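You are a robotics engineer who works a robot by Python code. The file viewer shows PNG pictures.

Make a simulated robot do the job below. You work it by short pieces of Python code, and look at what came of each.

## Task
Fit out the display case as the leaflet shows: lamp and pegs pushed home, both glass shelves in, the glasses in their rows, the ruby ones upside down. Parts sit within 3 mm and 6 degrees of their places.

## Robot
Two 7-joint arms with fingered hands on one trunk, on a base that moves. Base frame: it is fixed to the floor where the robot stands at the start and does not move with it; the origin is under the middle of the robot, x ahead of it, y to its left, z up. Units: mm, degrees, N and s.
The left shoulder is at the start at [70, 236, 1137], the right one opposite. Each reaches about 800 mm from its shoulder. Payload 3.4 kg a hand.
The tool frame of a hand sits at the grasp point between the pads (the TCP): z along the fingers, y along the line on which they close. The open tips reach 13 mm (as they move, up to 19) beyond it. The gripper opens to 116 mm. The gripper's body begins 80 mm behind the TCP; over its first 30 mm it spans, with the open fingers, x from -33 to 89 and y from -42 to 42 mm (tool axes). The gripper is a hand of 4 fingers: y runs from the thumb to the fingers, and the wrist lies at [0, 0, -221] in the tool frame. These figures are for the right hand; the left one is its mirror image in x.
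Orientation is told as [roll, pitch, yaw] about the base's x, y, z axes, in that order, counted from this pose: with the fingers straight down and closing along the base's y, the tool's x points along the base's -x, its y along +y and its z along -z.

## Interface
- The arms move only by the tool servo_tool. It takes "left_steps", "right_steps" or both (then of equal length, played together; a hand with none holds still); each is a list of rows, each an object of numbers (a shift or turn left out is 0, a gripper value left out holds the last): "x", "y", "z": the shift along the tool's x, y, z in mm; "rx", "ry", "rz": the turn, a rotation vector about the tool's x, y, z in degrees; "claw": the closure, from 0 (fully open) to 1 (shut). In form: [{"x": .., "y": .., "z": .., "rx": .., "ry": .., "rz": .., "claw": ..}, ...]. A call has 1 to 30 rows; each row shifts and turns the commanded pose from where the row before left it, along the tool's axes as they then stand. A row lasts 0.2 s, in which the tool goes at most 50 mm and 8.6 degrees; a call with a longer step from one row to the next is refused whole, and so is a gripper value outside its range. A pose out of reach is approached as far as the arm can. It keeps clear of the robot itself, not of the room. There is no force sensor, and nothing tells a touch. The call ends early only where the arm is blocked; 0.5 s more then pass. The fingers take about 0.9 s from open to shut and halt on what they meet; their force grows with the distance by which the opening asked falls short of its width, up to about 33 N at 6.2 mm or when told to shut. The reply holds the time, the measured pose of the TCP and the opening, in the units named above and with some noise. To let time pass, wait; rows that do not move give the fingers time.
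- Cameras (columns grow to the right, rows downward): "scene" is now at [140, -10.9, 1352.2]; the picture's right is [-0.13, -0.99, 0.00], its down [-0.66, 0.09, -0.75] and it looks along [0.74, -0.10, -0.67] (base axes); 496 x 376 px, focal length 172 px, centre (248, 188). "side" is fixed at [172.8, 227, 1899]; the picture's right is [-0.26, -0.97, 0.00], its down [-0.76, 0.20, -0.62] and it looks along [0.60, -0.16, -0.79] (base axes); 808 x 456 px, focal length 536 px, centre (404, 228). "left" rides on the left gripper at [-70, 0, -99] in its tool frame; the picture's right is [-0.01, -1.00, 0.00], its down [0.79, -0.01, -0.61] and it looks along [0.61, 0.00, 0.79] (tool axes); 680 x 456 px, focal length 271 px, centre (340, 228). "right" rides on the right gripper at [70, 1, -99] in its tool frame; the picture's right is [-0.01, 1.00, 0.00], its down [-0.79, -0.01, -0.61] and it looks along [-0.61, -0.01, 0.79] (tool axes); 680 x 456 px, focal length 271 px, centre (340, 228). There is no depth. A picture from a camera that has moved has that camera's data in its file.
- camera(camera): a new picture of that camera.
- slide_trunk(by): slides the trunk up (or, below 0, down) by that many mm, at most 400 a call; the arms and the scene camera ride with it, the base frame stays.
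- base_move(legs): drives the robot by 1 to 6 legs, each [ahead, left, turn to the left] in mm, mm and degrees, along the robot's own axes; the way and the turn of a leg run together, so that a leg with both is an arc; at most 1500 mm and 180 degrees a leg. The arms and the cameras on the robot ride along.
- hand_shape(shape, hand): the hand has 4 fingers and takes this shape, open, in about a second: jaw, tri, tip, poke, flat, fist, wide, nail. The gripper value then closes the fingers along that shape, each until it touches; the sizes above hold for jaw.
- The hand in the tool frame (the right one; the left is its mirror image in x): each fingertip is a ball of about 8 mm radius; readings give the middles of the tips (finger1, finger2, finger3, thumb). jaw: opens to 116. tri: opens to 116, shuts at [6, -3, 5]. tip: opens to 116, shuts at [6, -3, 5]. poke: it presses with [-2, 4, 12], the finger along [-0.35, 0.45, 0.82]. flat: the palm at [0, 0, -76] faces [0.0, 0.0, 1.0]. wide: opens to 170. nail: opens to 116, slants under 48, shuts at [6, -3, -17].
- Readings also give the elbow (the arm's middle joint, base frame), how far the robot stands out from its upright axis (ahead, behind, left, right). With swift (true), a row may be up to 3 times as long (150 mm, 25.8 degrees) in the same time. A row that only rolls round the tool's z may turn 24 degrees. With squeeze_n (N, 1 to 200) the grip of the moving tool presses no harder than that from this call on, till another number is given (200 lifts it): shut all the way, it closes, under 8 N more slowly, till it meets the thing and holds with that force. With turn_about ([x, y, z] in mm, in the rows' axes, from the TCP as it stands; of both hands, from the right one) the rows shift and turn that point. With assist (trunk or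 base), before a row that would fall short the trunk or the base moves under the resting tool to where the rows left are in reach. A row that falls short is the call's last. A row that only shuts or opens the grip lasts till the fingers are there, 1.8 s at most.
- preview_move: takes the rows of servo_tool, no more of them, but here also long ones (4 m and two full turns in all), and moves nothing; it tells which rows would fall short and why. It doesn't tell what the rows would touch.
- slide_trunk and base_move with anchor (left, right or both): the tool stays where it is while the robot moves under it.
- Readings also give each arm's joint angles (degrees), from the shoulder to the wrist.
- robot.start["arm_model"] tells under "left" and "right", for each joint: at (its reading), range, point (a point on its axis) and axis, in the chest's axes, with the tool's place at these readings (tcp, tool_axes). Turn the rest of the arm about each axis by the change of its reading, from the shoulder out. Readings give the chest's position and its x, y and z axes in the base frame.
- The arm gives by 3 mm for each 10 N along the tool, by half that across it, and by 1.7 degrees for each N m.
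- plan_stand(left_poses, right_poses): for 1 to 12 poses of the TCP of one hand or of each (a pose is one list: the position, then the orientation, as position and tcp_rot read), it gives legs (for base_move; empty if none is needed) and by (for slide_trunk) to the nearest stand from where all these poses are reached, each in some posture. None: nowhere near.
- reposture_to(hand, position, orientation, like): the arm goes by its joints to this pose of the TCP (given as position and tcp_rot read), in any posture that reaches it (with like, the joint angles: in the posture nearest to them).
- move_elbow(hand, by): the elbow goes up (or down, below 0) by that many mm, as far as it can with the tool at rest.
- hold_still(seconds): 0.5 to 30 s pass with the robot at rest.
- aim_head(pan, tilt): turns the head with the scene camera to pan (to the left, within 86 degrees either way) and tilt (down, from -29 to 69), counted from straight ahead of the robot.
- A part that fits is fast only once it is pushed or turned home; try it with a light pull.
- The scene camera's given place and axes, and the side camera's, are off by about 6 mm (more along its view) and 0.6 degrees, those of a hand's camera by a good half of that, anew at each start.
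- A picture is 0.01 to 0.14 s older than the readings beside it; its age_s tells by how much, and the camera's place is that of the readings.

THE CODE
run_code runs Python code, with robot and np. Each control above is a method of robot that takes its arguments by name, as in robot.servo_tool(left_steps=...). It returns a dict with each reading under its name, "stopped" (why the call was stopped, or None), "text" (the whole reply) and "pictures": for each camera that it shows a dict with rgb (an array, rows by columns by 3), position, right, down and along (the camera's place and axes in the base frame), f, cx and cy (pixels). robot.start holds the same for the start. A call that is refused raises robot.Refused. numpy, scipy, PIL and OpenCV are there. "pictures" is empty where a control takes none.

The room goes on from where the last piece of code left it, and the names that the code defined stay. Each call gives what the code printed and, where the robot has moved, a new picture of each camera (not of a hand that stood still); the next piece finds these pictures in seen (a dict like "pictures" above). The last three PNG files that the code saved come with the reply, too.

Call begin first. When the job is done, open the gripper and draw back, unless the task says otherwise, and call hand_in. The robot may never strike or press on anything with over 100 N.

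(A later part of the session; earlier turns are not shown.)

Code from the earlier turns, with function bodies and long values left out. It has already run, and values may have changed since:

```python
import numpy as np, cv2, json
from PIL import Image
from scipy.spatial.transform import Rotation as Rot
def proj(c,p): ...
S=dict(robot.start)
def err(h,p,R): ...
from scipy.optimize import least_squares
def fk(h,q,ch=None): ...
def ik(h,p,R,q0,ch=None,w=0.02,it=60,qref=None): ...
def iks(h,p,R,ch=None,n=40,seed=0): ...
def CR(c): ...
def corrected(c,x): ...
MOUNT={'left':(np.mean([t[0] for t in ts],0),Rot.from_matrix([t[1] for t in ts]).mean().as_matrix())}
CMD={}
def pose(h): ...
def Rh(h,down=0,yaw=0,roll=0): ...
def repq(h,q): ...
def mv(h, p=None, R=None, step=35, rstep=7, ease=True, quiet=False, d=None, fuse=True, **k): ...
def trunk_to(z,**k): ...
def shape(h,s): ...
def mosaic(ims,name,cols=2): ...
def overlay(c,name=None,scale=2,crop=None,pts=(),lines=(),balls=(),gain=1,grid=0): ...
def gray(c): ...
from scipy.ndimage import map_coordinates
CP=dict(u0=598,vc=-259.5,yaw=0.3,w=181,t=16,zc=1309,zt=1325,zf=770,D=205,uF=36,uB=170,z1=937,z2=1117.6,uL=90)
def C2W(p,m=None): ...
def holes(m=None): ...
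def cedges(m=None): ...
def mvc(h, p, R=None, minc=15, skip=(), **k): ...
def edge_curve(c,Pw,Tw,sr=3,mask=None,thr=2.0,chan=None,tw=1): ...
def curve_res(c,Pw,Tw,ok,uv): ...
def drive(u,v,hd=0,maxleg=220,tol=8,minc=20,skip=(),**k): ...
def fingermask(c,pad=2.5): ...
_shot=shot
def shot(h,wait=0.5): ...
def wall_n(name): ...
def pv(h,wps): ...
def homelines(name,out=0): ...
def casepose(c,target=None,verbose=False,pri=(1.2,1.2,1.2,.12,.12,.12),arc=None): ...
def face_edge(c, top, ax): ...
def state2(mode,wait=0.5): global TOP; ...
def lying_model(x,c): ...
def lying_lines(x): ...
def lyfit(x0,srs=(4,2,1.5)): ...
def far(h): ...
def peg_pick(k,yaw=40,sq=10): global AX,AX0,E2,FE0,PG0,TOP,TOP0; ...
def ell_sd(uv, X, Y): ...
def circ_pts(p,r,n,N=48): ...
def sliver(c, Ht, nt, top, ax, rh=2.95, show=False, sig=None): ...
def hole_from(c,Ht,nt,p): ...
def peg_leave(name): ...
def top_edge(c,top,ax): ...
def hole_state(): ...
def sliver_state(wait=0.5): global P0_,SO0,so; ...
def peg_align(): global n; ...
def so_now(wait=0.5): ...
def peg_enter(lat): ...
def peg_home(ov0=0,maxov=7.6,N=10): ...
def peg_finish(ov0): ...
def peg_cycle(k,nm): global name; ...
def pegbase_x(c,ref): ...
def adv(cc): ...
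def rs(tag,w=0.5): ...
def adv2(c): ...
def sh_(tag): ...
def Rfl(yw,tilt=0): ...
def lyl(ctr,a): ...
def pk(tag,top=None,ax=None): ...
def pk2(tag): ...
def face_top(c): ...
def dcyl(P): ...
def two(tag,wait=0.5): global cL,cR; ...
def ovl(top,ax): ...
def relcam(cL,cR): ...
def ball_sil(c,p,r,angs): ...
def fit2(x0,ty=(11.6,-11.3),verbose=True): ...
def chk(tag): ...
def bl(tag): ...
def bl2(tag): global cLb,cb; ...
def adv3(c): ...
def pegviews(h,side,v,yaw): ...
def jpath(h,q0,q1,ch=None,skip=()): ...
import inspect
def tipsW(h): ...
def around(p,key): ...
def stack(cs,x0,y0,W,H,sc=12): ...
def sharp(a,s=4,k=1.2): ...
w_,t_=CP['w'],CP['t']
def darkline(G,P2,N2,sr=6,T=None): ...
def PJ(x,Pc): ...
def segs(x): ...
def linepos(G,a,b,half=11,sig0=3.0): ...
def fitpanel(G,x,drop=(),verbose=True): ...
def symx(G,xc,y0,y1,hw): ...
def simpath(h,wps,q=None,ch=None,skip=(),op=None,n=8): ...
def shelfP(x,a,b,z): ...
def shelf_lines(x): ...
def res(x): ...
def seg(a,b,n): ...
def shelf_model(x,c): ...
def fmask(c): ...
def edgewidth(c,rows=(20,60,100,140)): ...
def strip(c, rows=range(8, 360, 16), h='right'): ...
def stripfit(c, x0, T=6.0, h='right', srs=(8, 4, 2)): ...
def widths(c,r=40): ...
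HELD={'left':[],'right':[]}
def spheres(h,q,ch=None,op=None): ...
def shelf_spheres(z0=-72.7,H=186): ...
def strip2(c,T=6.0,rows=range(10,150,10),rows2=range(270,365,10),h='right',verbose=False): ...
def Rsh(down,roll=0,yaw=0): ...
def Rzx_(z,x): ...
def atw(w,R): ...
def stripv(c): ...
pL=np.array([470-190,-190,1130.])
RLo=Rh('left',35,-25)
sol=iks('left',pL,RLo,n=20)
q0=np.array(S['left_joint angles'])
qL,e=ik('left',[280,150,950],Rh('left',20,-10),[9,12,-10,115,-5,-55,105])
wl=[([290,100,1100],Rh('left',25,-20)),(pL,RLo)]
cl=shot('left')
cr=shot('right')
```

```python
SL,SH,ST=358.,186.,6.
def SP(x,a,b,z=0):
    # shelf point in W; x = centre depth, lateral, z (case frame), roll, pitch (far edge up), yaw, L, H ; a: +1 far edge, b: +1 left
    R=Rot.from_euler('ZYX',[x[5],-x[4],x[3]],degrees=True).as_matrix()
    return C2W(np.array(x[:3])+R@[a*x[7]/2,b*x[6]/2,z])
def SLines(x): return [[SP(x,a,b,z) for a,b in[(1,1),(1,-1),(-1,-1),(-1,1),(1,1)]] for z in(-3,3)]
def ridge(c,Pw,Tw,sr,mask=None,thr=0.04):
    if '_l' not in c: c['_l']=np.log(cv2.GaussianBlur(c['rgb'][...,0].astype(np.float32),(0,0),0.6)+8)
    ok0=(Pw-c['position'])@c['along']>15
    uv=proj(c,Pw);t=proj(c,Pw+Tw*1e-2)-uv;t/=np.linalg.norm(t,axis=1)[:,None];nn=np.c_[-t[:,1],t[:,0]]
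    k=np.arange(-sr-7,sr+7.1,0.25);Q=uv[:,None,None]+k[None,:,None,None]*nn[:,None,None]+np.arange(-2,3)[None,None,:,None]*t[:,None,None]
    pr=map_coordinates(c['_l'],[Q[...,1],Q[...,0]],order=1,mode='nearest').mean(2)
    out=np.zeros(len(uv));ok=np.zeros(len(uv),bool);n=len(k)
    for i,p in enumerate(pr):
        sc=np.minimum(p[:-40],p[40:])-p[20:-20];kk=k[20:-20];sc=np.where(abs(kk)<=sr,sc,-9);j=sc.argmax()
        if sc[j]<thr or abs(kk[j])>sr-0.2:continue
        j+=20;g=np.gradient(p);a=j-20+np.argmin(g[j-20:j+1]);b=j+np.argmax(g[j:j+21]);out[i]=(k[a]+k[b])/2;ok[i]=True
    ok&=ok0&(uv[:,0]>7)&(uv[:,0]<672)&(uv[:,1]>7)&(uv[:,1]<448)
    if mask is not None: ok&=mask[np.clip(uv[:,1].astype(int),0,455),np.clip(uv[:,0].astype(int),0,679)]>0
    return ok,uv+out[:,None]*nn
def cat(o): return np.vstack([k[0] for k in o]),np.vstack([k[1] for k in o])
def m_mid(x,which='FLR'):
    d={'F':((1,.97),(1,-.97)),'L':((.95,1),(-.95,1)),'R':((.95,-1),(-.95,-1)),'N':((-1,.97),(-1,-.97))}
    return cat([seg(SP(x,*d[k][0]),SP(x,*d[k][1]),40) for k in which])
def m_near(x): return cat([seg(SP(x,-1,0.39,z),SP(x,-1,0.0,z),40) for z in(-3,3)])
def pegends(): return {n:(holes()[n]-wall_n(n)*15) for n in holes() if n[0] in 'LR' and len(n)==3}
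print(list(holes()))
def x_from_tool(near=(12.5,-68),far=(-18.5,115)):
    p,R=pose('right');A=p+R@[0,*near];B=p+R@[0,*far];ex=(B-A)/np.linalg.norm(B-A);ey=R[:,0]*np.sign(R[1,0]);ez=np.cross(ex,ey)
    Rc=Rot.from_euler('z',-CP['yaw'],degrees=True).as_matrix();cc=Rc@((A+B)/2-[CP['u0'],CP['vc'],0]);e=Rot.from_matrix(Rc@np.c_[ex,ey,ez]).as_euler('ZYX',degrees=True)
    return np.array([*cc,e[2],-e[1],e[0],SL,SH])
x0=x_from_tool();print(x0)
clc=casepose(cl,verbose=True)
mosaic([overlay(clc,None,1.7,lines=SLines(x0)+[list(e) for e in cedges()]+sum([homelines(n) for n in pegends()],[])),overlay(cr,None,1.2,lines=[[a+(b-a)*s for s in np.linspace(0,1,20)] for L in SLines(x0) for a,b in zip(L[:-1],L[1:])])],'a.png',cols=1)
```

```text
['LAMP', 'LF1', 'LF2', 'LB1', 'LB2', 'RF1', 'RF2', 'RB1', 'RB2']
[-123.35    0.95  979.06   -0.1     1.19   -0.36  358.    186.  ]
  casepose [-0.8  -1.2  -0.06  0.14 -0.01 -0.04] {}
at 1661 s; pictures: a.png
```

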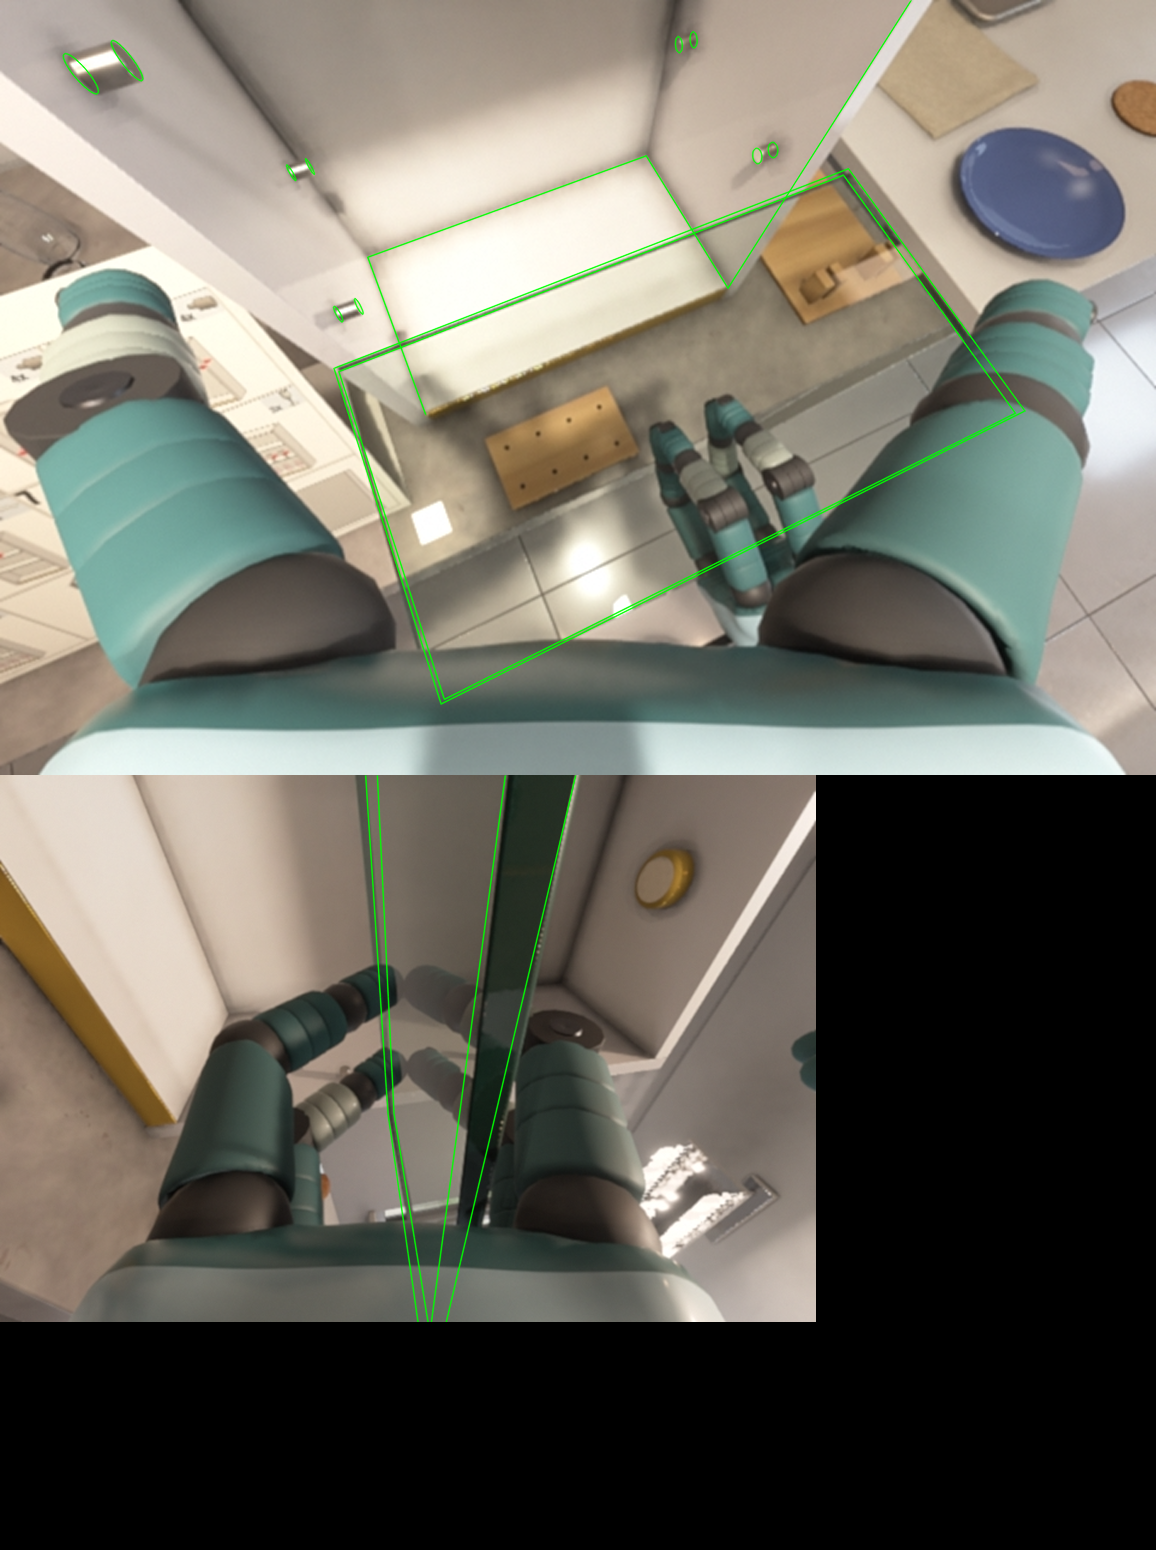

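```python
def case_model(c,idx=(0,1,2,3,4,6,7,8)):
    ed=cedges();o=[seg(A+(B-A)*0.03,B-(B-A)*0.03,int(np.linalg.norm(B-A)/9)) for i,(A,B) in enumerate(ed) if i in idx];P,T=cat(o)
    ok=(P-c['position'])@c['along']>25;return P[ok],T[ok]
def peg_model(c):
    P=[];T=[]
    for n in pegends():
        w=wall_n(n);H=holes()[n];e=H-w*15
        if (e-c['position'])@c['along']<30: continue
        d=e-c['position'];s=np.cross(w,d);s/=np.linalg.norm(s)
        for sg in(-1,1):
            for t in(4,7,10): P.append(H-w*t+sg*s*5.8);T.append(w)
    return np.array(P),np.array(T)
def m_farR(x): return cat([seg(SP(x,1,0.36,z),SP(x,1,-0.02,z),25) for z in(-3,3)])
def shelffit(cl,cr,x0,LH=(3,2),srs=(6,3,2),pinch=True,which='FLR',verbose=True,caseidx=(0,1,2,3,4,6,7,8)):
    x=np.array(x0,float);dx=np.zeros((2,6));ml=fingermask(cl,4);mr=fingermask(cr,4);pR,RR=pose('right');tipm=np.mean(cr['tips'],0)
    for sr in srs:
        a,b=corrected(cl,dx[0]),corrected(cr,dx[1]);items=[]
        items.append((0,lambda x:m_mid(x,which),ridge(a,*m_mid(x,which),sr,ml),0.3,'L shelf'))
        cm=case_model(a,caseidx);items.append((0,lambda x,cm=cm:cm,edge_curve(a,*cm,sr=min(sr,3),mask=ml,thr=4),0.6,'L case'))
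        pm=peg_model(a)
        if len(pm[0]): items.append((0,lambda x,pm=pm:pm,edge_curve(a,*pm,sr=2,mask=ml,thr=8,tw=0),0.5,'L pegs'))
        if pinch:
            items.append((1,m_near,edge_curve(b,*m_near(x),sr=sr*1.5,thr=4),1.0,'R near'))
            items.append((1,m_farR,edge_curve(b,*m_farR(x),sr=sr*0.7 if sr<5 else 8,thr=3),0.6,'R far'))
            items.append((1,lambda x:m_mid(x,'R'),ridge(b,*m_mid(x,'R'),sr,mr),0.5,'R right'))
        cm=case_model(b,caseidx);items.append((1,lambda x,cm=cm:cm,edge_curve(b,*cm,sr=min(sr,3),mask=mr,thr=4),0.8,'R case'))
        def res(y,split=False):
            cs=[corrected(cl,y[8:14]),corrected(cr,y[14:20])];r={nm:curve_res(cs[i],*f(y[:8]),*E)/sg for i,f,E,sg,nm in items}
            r['pri']=np.r_[(y[8:].reshape(2,6)/[1,1,1,.12,.12,.12]).ravel()*2,(y[6]-SL)/LH[0]*2,(y[7]-SH)/LH[1]*2,(y[:6]-x0[:6])/[30,30,30,10,10,10]]
            if pinch:
                tp=cs[1]['position']+CR(cs[1])@(MOUNT['right'][1].T@(tipm-MOUNT['right'][0]));r['pinch']=np.array([(tp-SP(y,0,0))@(SP(y,0,0,1)-SP(y,0,0))/0.3])
            return r if split else np.concatenate(list(r.values()))
        s=least_squares(res,np.r_[x,dx.ravel()],loss='cauchy',max_nfev=30,x_scale='jac');x=s.x[:8];dx=s.x[8:].reshape(2,6)
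    if verbose: print({k:(len(v),round(float(np.median(abs(v))),2)) for k,v in res(s.x,True).items() if len(v)},dx.round(2).tolist())
    cor=[np.array(x[:3])+Rot.from_euler('ZYX',[x[5],-x[4],x[3]],degrees=True).apply([a*x[7]/2,b*x[6]/2,0]) for a,b in[(1,1),(1,-1),(-1,1),(-1,-1)]]
    print('shelf',x.round(2),'\n  gaps farL %.1f farR %.1f nearL %.1f nearR %.1f'%tuple(w_-abs(c[1]) for c in cor),'depth',np.round([c[0] for c in cor],1),'z',np.round([c[2] for c in cor],1))
    return x,corrected(cl,dx[0]),corrected(cr,dx[1])
def dense(Ls,n=20): return [[a+(b-a)*s for s in np.linspace(0,1,n)] for L in Ls for a,b in zip(L[:-1],L[1:])]
def showfit(x,a,b,name='a.png'):
    ln=dense(SLines(x)+[list(e) for e in cedges()])+sum([homelines(n) for n in pegends()],[])
    mosaic([overlay(a,None,1.7,lines=ln,crop=(0,0,680,400)),overlay(b,None,1.7,lines=ln,crop=(0,0,680,400))],name,cols=1)
x0=x_from_tool((12.5,-68),(-23,114))
xs,a,b=shelffit(cl,cr,x0);showfit(xs,a,b)
```

```text
{'L shelf': (59, 0.05), 'L case': (200, 0.25), 'L pegs': (22, 0.38), 'R near': (74, 0.41), 'R far': (50, 0.52), 'R right': (21, 0.27), 'R case': (59, 0.07), 'pri': (20, 0.14), 'pinch': (1, 3.77)} [[-1.04, -1.21, -0.31, 0.15, -0.01, -0.03], [-0.05, 0.37, 0.02, 0.36, 0.01, 0.0]]
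shelf [-123.5     1.6   978.15   -1.29   -0.56   -1.54  351.86  187.39] 
  gaps farL 6.4 farR 4.5 nearL 1.3 nearR 9.6 depth [ -25.2  -34.5 -212.5 -221.8] z [973.3 981.2 975.1 983. ]
at 1661 s; pictures: a.png
```

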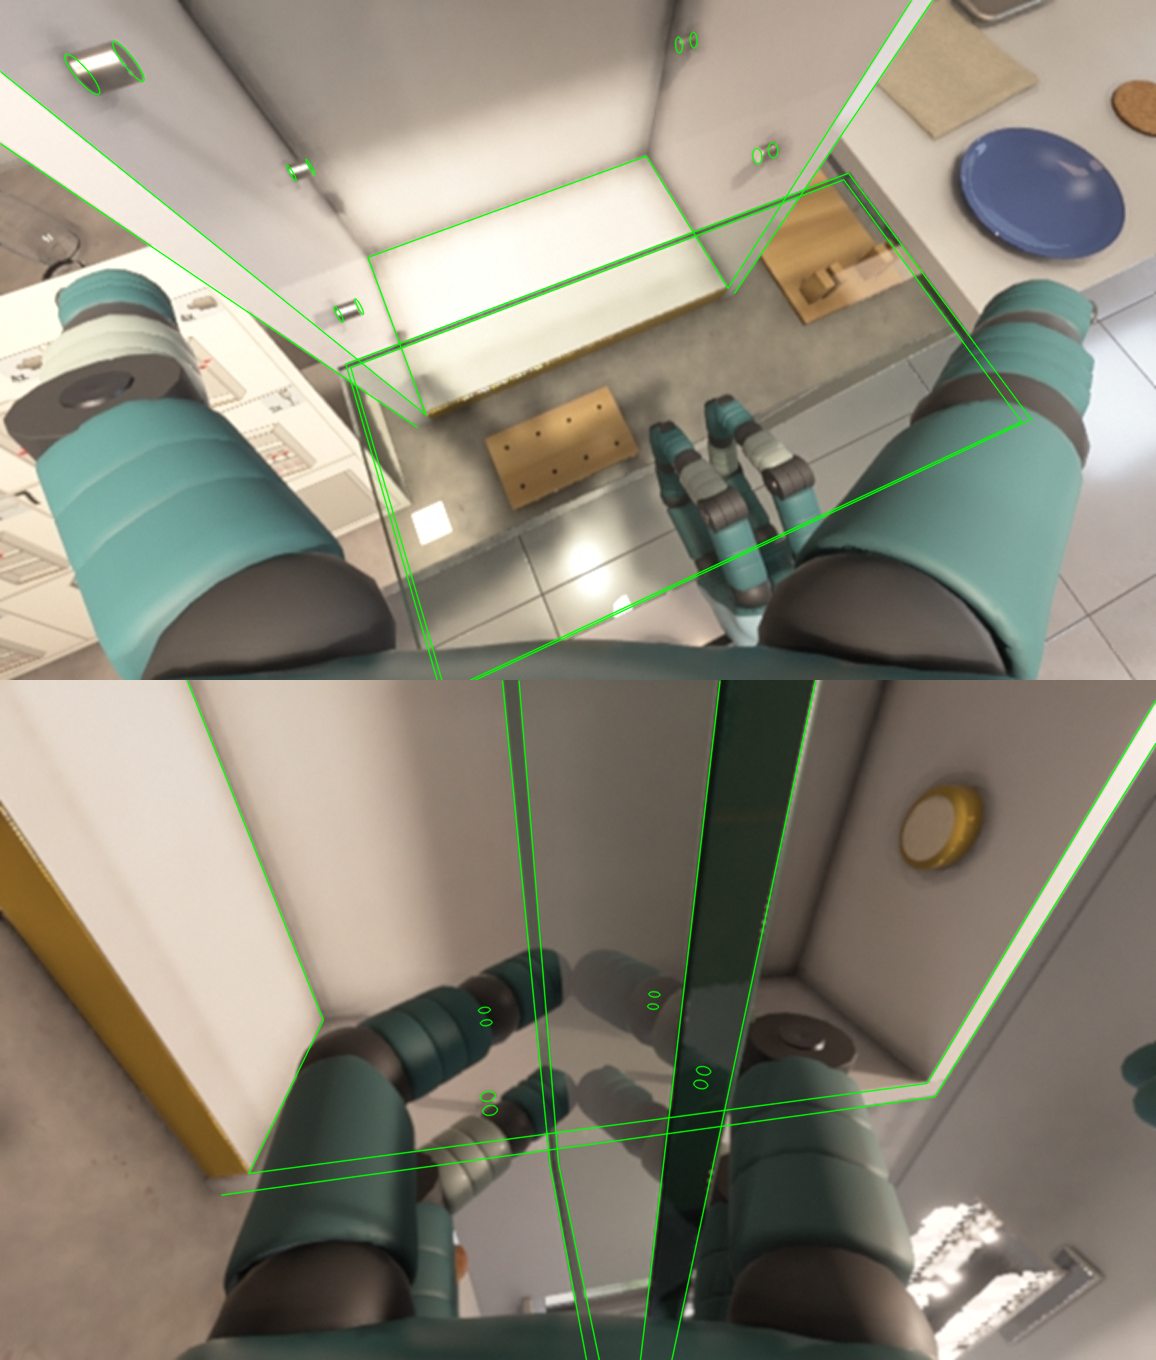

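```python
x1=xs.copy();x1[6]=360;x1[1]=5;x1[5]=-2.2
xs,a,b=shelffit(cl,cr,x1,srs=(5,5,3,2));showfit(xs,a,b)
```

```text
{'L shelf': (59, 0.06), 'L case': (200, 0.25), 'L pegs': (22, 0.38), 'R near': (75, 0.4), 'R far': (50, 0.52), 'R right': (21, 0.28), 'R case': (59, 0.07), 'pri': (20, 0.14), 'pinch': (1, 3.76)} [[-1.04, -1.2, -0.31, 0.15, -0.01, -0.03], [-0.05, 0.38, 0.02, 0.36, 0.01, -0.0]]
shelf [-123.51    1.59  978.15   -1.29   -0.56   -1.54  351.83  187.42] 
  gaps farL 6.4 farR 4.5 nearL 1.4 nearR 9.6 depth [ -25.2  -34.5 -212.5 -221.9] z [973.3 981.2 975.1 983. ]
at 1661 s; pictures: a.png
```

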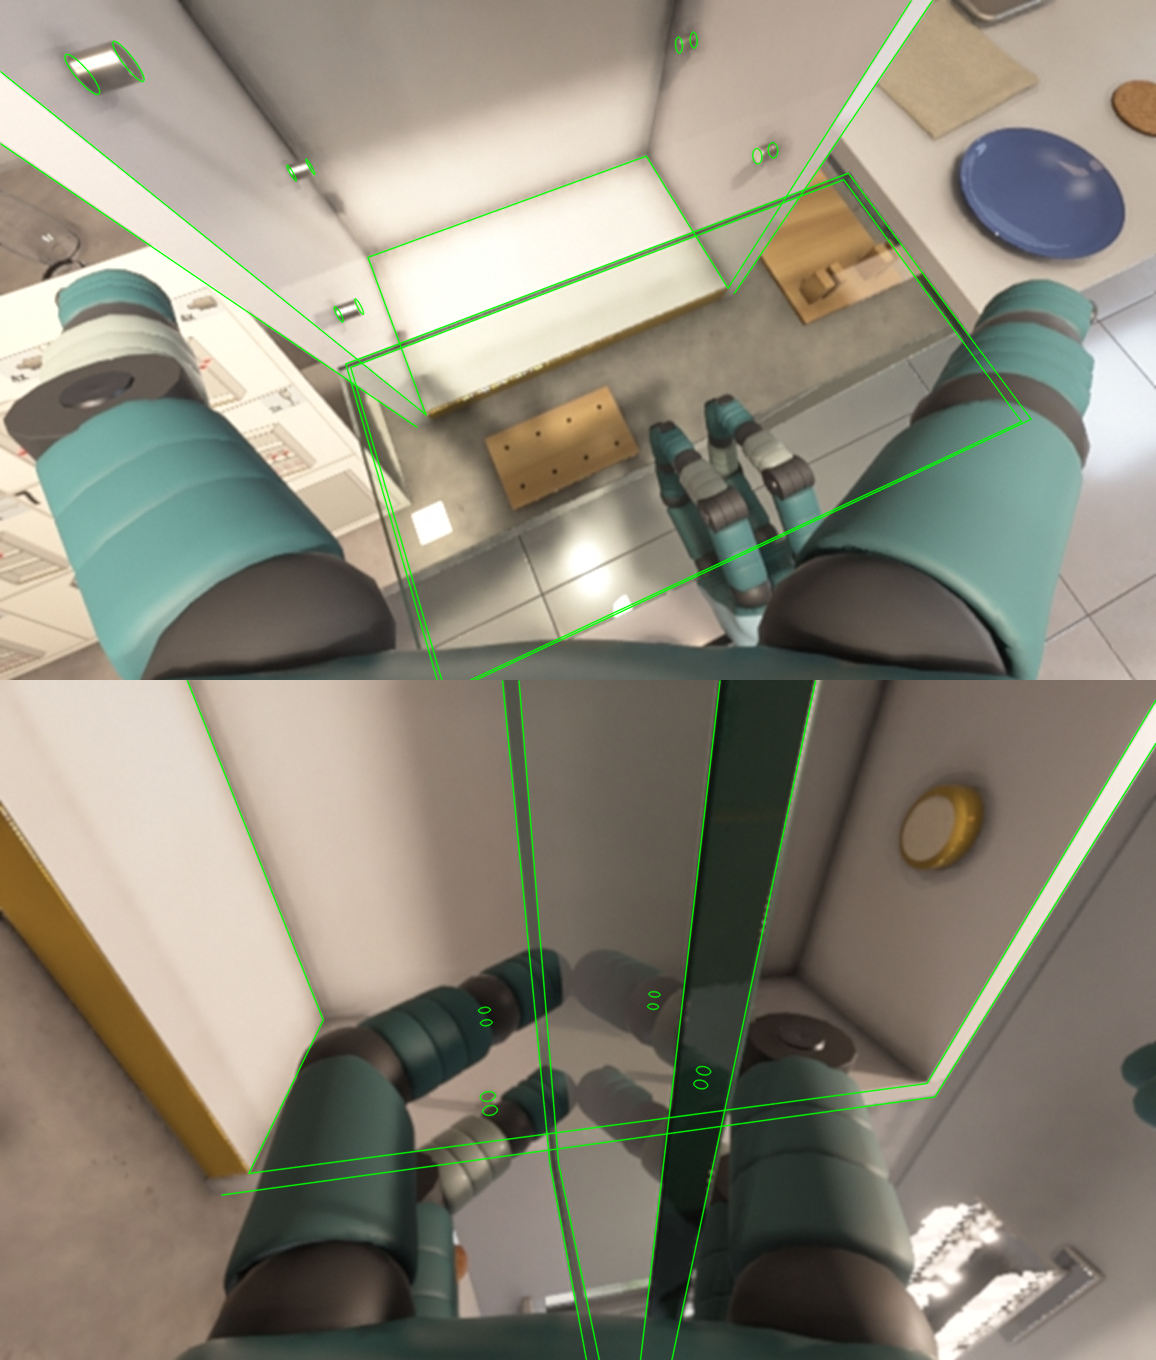

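```python
m=fingermask(cl,4);im=cl['rgb'].copy();im[m==0]=im[m==0]//2
ok,uv=ridge(a,*m_mid(x1,'FLR'),8,None)
im=cv2.resize(im,None,fx=1.7,fy=1.7)
for o,p in zip(ok,uv): cv2.circle(im,(int((p[0]+.5)*1.7),int((p[1]+.5)*1.7)),2,(255,0,0) if o else (0,0,255),-1)
Image.fromarray(im).save('a.png')
```

```text
at 1661 s; pictures: a.png
```

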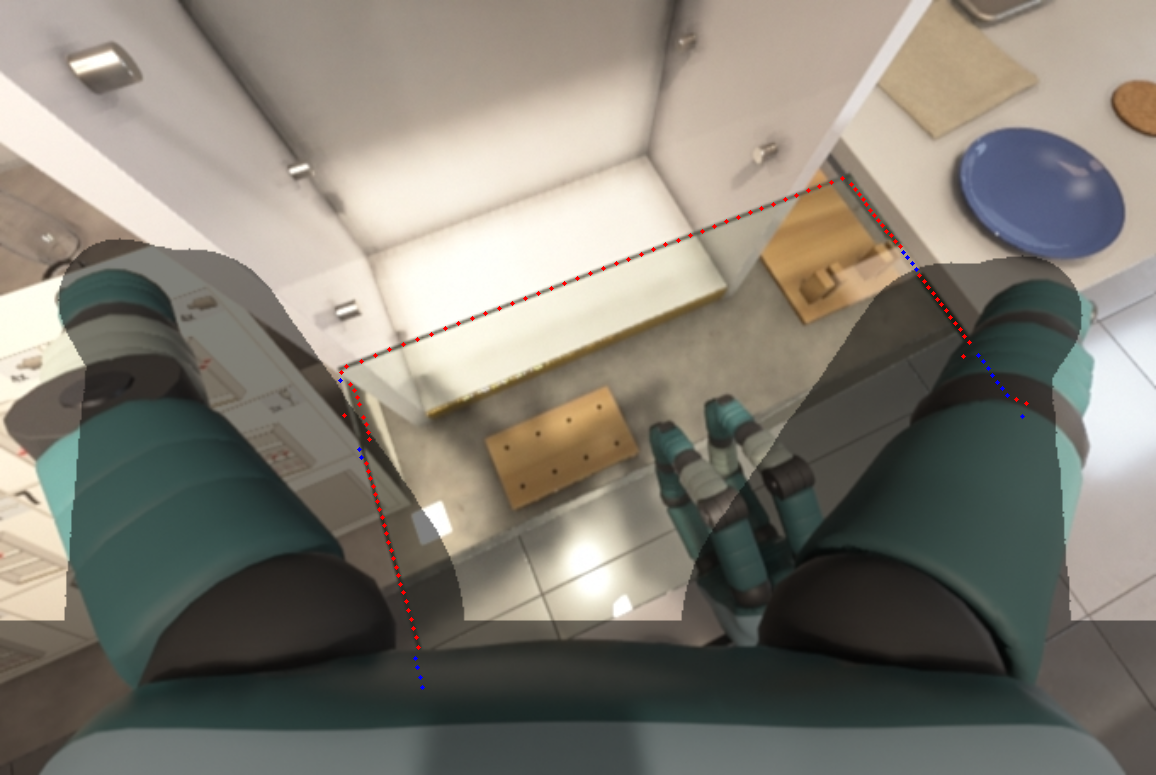

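```python
WM=np.full((456,680),255,np.uint8);WM[372:]=0
for poly in([(0,225),(25,170),(45,152),(85,152),(108,180),(128,230),(205,318),(232,350),(238,385),(0,400)],[(442,385),(445,350),(465,322),(530,235),(572,180),(595,158),(630,158),(652,185),(645,280),(615,400)]):
    cv2.fillPoly(WM,[np.array(poly,np.int32)],0)
_fm0=fingermask
def fingermask(c,pad=2.5):
    if c.get('h')=='left' and abs(c['tips'][0][1])>88: return WM
    return _fm0(c,pad)
xs,a,b=shelffit(cl,cr,x1,srs=(4,3,2));showfit(xs,a,b)
```

```text
{'L shelf': (83, 0.08), 'L case': (219, 0.25), 'L pegs': (22, 0.39), 'R near': (72, 0.45), 'R far': (50, 0.56), 'R right': (21, 0.26), 'R case': (59, 0.07), 'pri': (20, 0.27), 'pinch': (1, 3.91)} [[-1.08, -1.12, -0.33, 0.16, -0.0, -0.03], [0.08, 0.3, 0.03, 0.33, -0.02, 0.02]]
shelf [-123.35    4.02  978.2    -1.25   -0.6    -1.5   357.44  187.12] 
  gaps farL 1.1 farR 4.2 nearL -3.8 nearR 9.1 depth [ -25.2  -34.5 -212.3 -221.5] z [973.3 981.1 975.3 983.1]
at 1661 s; pictures: a.png
```

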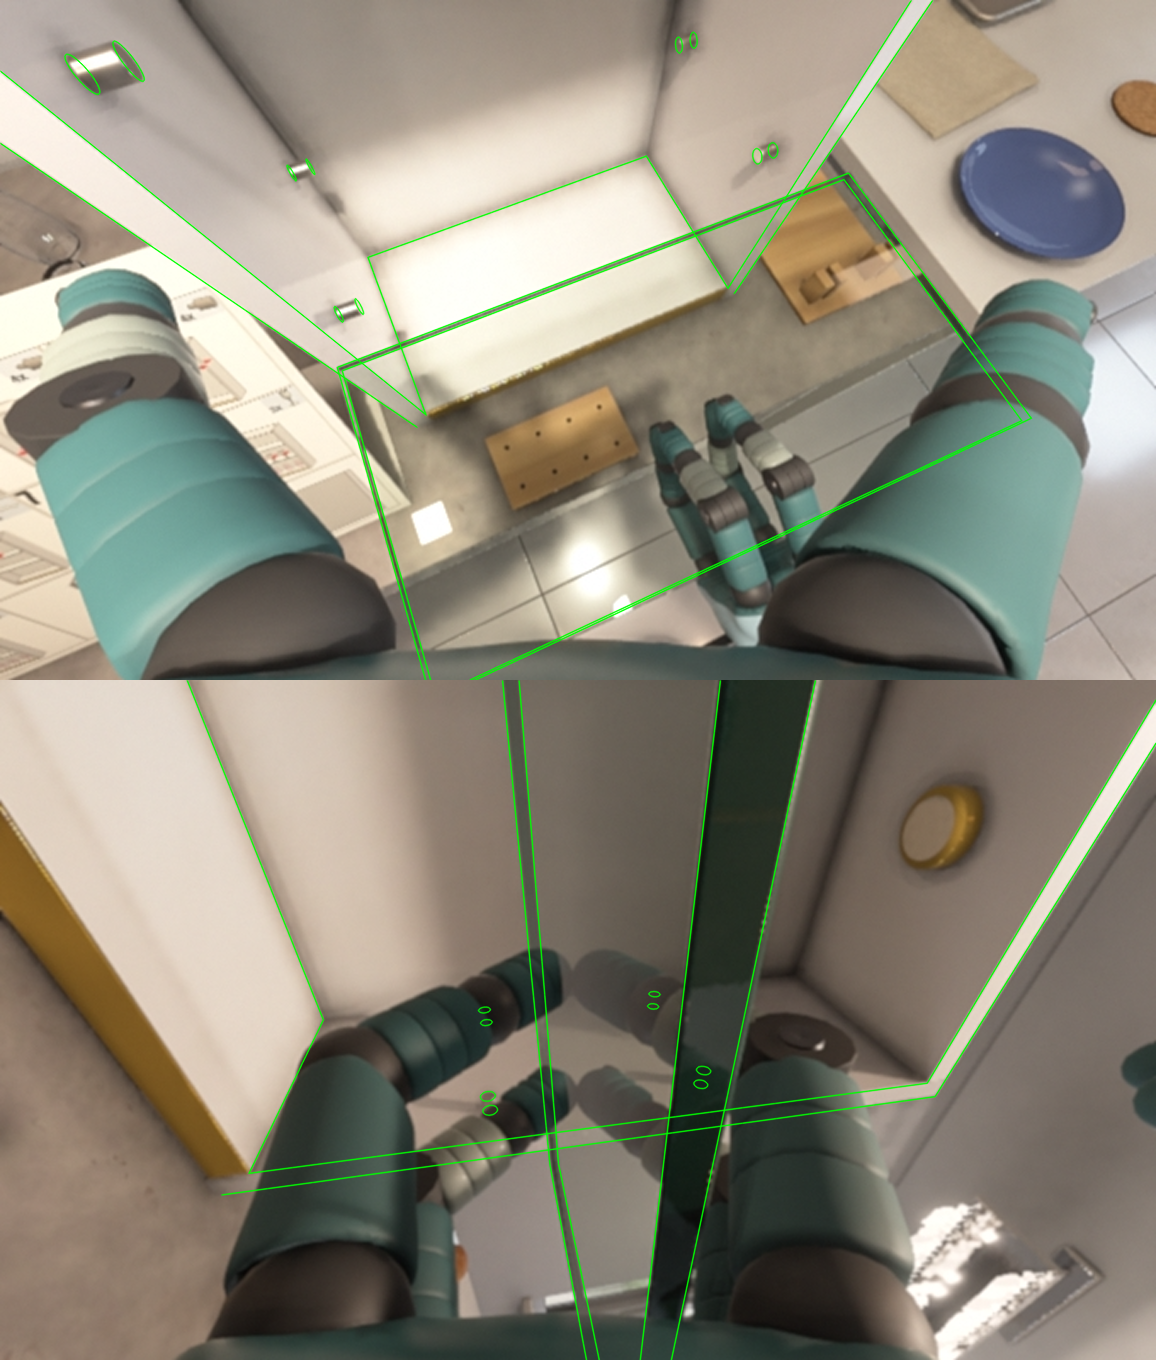

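```python
SL,SH=357.4,186.8
def SRT(x):
    R=Rot.from_euler('z',CP['yaw'],degrees=True).as_matrix()@Rot.from_euler('ZYX',[x[5],-x[4],x[3]],degrees=True).as_matrix();return C2W(x[:3]),R
def shelf_to(x,t,step=8,rstep=1.5):
    t=np.r_[t,x[6:]];p0,R0=SRT(x);p1,R1=SRT(t);dR=R1@R0.T;pc,Rc=CMD['right']
    mv('right',p1+dR@(pc-p0),dR@Rc,step=step,rstep=rstep,fuse=False);return t
def look(x,show=True,**k):
    global cl,cr
    cr=shot('right');cl=shot('left',0) if False else shot('left')
    x,a,b=shelffit(cl,cr,x,LH=(0.5,1),**k)
    if show:showfit(x,a,b)
    return x
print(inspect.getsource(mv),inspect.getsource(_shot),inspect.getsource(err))
xs=shelf_to(xs,[-110,0,998,9,0,0]);xs=look(xs)
```

```text
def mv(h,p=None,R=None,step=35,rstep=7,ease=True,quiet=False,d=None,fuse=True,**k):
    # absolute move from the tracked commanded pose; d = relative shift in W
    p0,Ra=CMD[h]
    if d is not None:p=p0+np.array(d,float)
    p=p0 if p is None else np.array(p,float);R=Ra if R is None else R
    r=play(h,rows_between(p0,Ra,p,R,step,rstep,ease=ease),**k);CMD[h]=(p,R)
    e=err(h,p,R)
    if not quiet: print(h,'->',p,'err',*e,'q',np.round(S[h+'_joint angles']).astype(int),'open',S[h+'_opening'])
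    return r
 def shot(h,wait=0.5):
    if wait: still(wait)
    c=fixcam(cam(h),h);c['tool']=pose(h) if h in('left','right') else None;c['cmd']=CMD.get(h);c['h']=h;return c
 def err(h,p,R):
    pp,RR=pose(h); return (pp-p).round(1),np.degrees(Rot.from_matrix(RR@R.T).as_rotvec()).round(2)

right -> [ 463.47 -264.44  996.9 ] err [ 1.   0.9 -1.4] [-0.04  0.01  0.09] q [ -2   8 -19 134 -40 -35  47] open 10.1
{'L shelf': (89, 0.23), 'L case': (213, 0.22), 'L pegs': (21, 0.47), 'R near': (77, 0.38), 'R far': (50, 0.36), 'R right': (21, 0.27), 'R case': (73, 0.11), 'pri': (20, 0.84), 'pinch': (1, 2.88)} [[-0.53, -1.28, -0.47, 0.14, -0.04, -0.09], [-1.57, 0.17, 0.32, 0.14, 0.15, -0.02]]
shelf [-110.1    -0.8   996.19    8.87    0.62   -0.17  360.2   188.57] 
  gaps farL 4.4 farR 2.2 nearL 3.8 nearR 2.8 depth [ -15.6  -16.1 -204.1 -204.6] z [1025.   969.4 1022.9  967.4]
at 1665 s; pictures: scene, right, side, a.png
```

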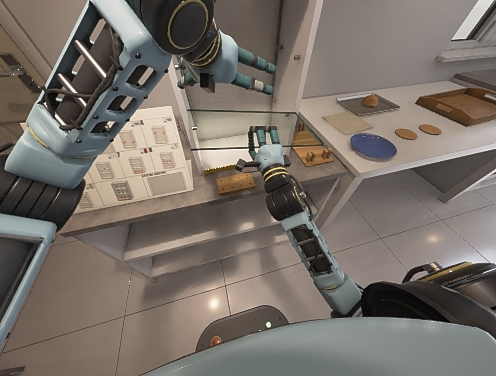

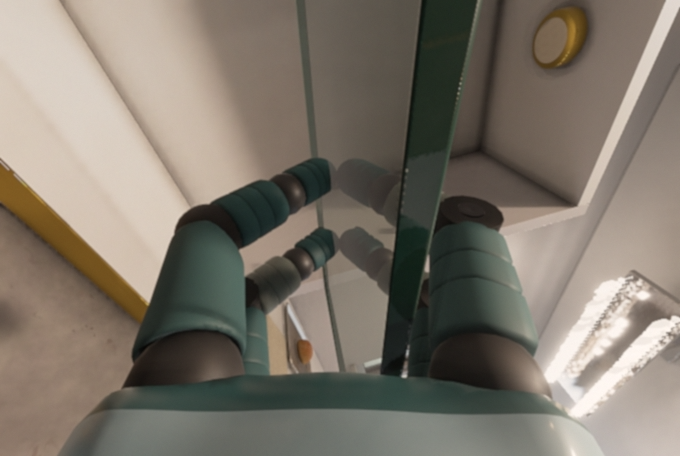

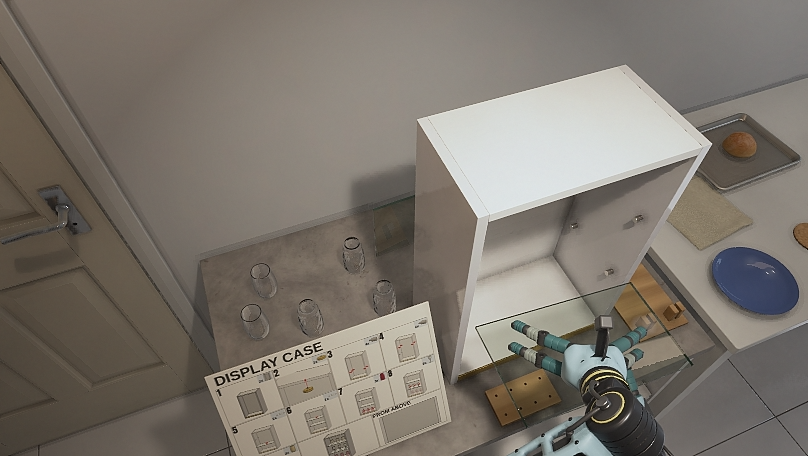

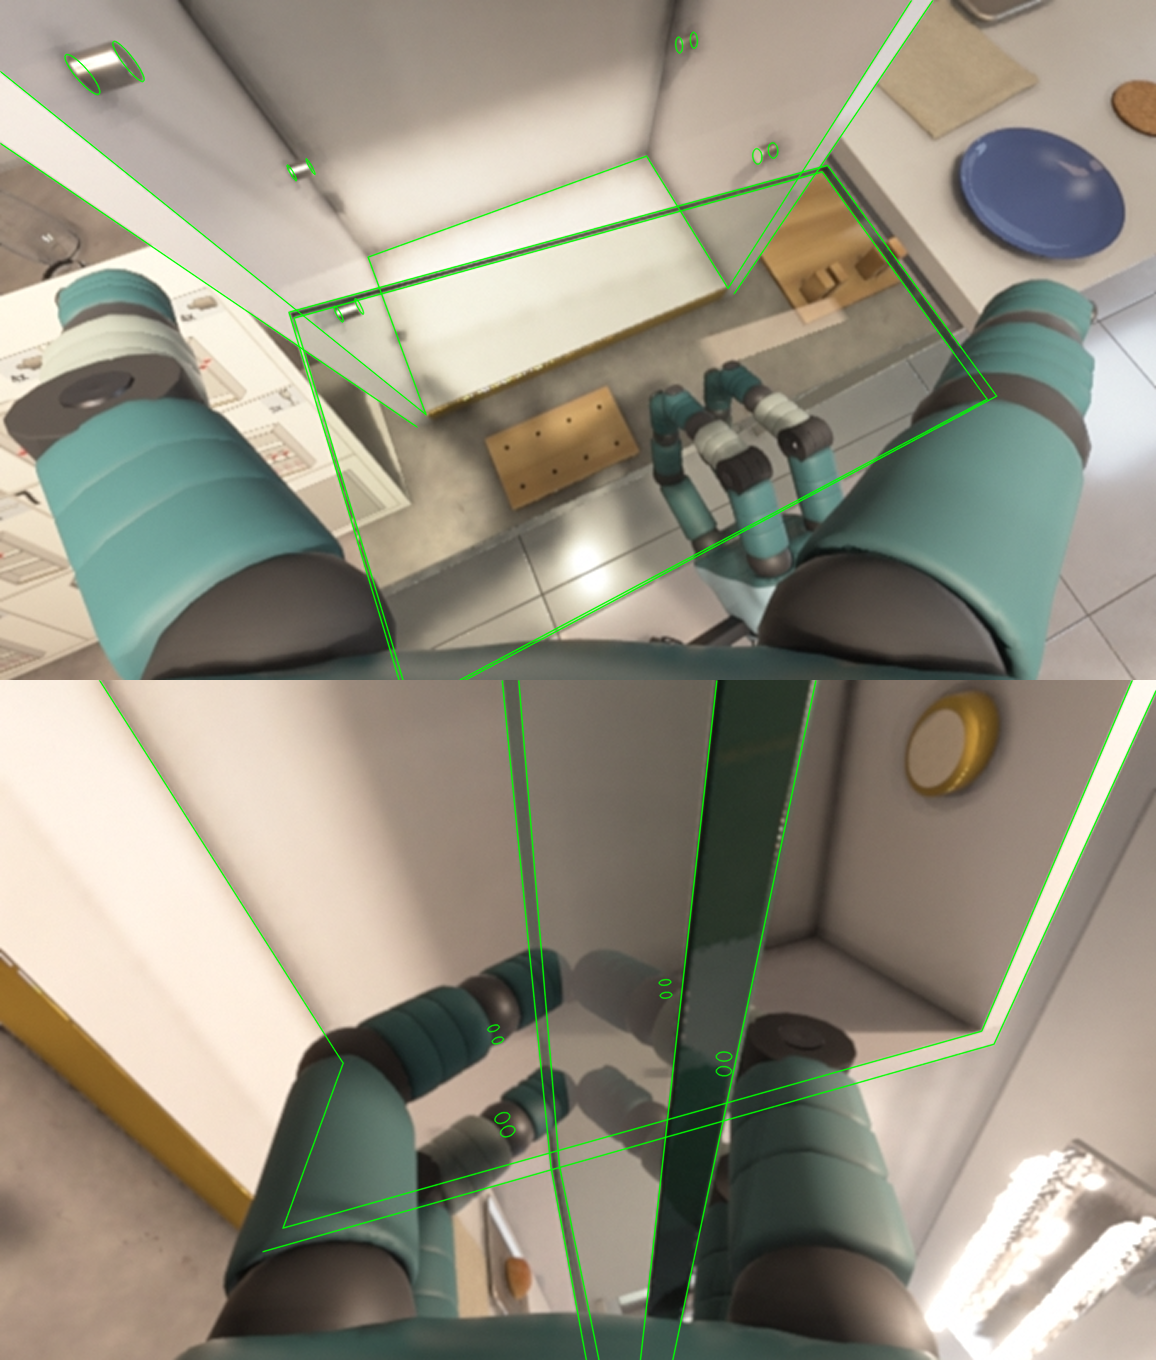

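```python
SL=358.8;SH=187.3
xs=shelf_to(xs,[-108,-0.2,1001,11,0.3,0]);
xs=shelf_to(xs,[-68,-0.2,1001,11,0.3,0],step=5);xs=look(xs)
```

```text
right -> [ 465.58 -263.93 1001.75] err [ 1.2 -0.4 -1.5] [ 0.03 -0.26 -0.21] q [ -2   7 -19 134 -38 -36  47] open 10.1
right -> [ 505.58 -263.68 1001.75] err [-0.4  1.2 -0.2] [ 0.03 -0.26 -0.21] q [  6   6 -18 125 -36 -35  47] open 10.1
code43:14: RuntimeWarning: invalid value encountered in divide
  p=proj(c,Pw);t=proj(c,Pw+Tw*1e-2)-p;t/=np.linalg.norm(t,axis=1)[:,None]
{'L shelf': (98, 0.08), 'L case': (208, 0.27), 'L pegs': (21, 0.3), 'R near': (8, 1.48), 'R far': (50, 0.38), 'R right': (21, 0.15), 'R case': (73, 0.15), 'pri': (20, 0.77), 'pinch': (1, 1.55)} [[-0.53, -1.28, -0.4, 0.14, -0.04, -0.1], [-0.71, -0.14, 0.66, 0.1, -0.02, -0.09]]
shelf [ -66.24    0.67 1001.61   11.17    0.32   -0.29  358.89  182.42] 
  gaps farL 5.0 farR 5.4 nearL 4.1 nearR 6.4 depth [  25.7   24.3 -156.7 -158.1] z [1036.9  967.4 1035.9  966.4]
at 1669 s; pictures: scene, right, side, a.png
```

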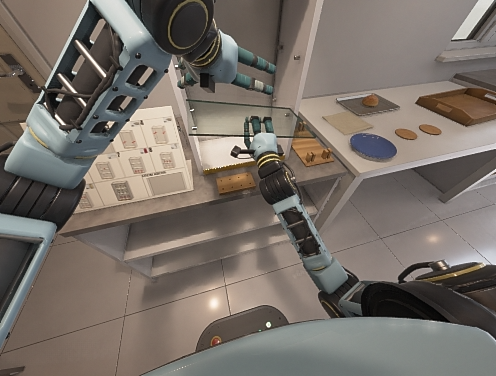

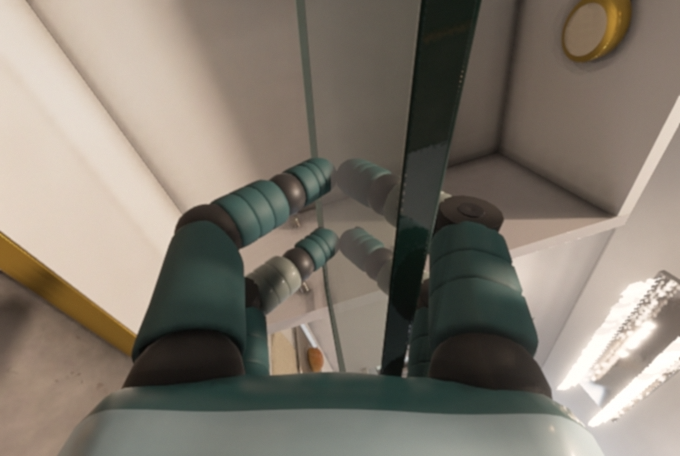

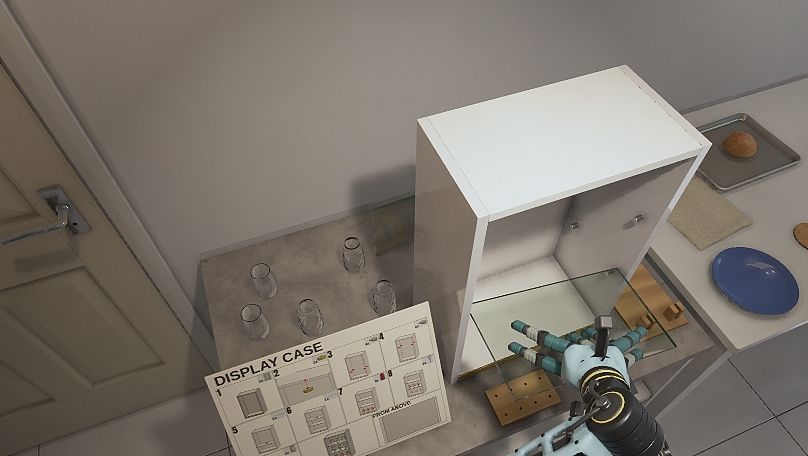

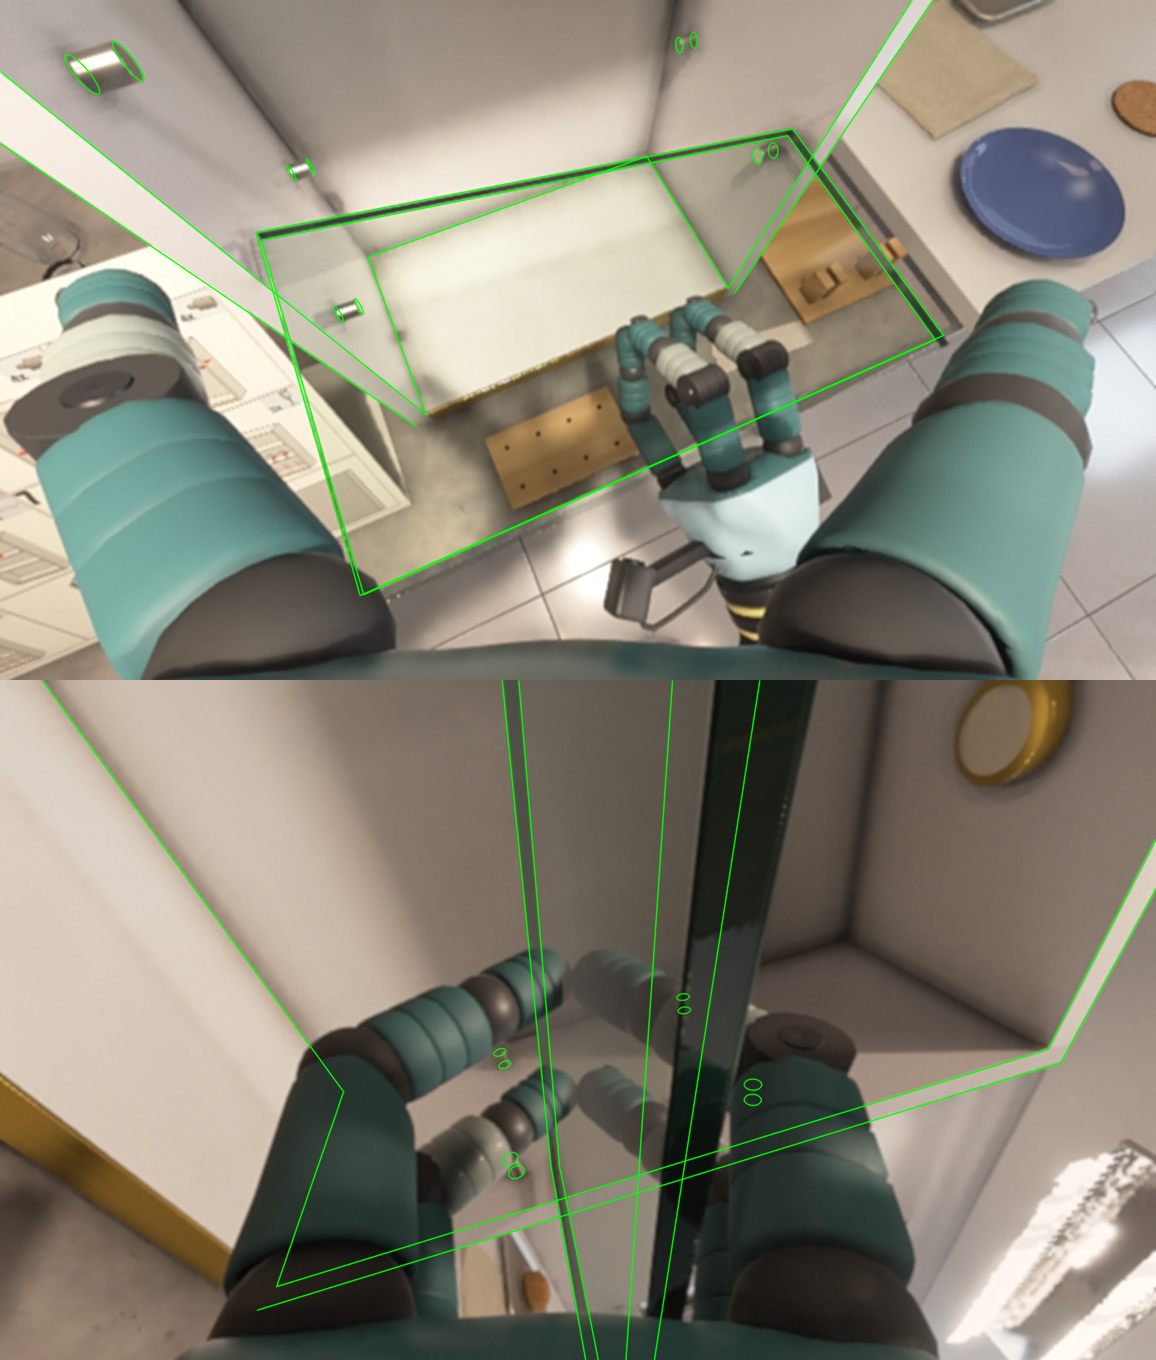

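```python
def x_from_pose(p,R,L,H):
    Rc=Rot.from_euler('z',-CP['yaw'],degrees=True).as_matrix();cc=Rc@(p-[CP['u0'],CP['vc'],0]);e=Rot.from_matrix(Rc@R).as_euler('ZYX',degrees=True)
    return np.array([*cc,e[2],-e[1],e[0],L,H])
def set_SIH(x,b):
    global SIH
    p,R=SRT(x);SIH=(CR(b).T@(p-b['position']),CR(b).T@R)
x_first=np.array([-123.35,4.02,978.2,-1.25,-0.6,-1.5,357.44,187.12]);set_SIH(x_first,b)   # b: corrected right camera of the first fit
def look(show=True,**k):
    global cl,cr,ca_,cb_
    cr=shot('right');cl=shot('left',0)
    return refit(show,**k)
def refit(show=True,which='FLRN',**k):
    global ca_,cb_
    x=x_from_pose(cr['position']+CR(cr)@SIH[0],CR(cr)@SIH[1],SL,SH)
    x,ca_,cb_=shelffit(cl,cr,x,LH=(0.1,0.2),which=which,srs=(4,3,2),**k);set_SIH(x,cb_)
    if show:showfit(x,ca_,cb_)
    return x
xs=refit(False)
xs=shelf_to(xs,[-66,0,1002,11,0.3,0]);
xs=shelf_to(xs,[10,0,1002,11,0.3,0],step=7);xs=look()
```

```text
{'L shelf': (112, 0.07), 'L case': (208, 0.25), 'L pegs': (21, 0.38), 'R near': (77, 0.34), 'R far': (50, 0.38), 'R right': (20, 0.25), 'R case': (75, 0.25), 'pri': (20, 0.95), 'pinch': (1, 2.28)} [[-0.24, -1.26, -0.48, 0.14, -0.07, -0.12], [-1.18, -0.24, 1.05, 0.06, 0.06, -0.13]]
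shelf [ -68.98    0.67 1001.55   11.12    0.24   -0.33  358.8   188.09] 
  gaps farL 5.1 farR 5.4 nearL 4.0 nearR 6.4 depth [  25.9   24.2 -162.2 -163.9] z [1036.5  967.4 1035.7  966.6]
right -> [ 508.58 -264.46 1002.18] err [ 0.5  1.2 -0.6] [ 0.15 -0.    0.01] q [  6   6 -18 125 -35 -35  47] open 10.1
right -> [ 584.58 -263.99 1002.18] err [ 1.6  1.2 -2. ] [ 0.05 -0.    0.01] q [ 20   4 -17 107 -34 -30  50] open 10.1
{'L shelf': (120, 0.34), 'L case': (208, 0.36), 'L pegs': (22, 0.49), 'R near': (75, 0.37), 'R far': (50, 0.24), 'R right': (20, 0.26), 'R case': (45, 0.39), 'pri': (20, 0.48), 'pinch': (1, 3.36)} [[-0.04, -1.3, -0.75, 0.17, -0.04, -0.2], [-0.13, 0.17, -2.48, 0.59, 0.07, -0.06]]
shelf [  10.45    0.03 1002.29   10.93    0.12    0.29  358.8   189.67] 
  gaps farL 4.6 farR 5.6 nearL 5.6 nearR 4.7 depth [104.3 106.3 -85.4 -83.4] z [1036.5  968.5 1036.1  968.1]
at 1674 s; pictures: scene, right, side, a.png
```

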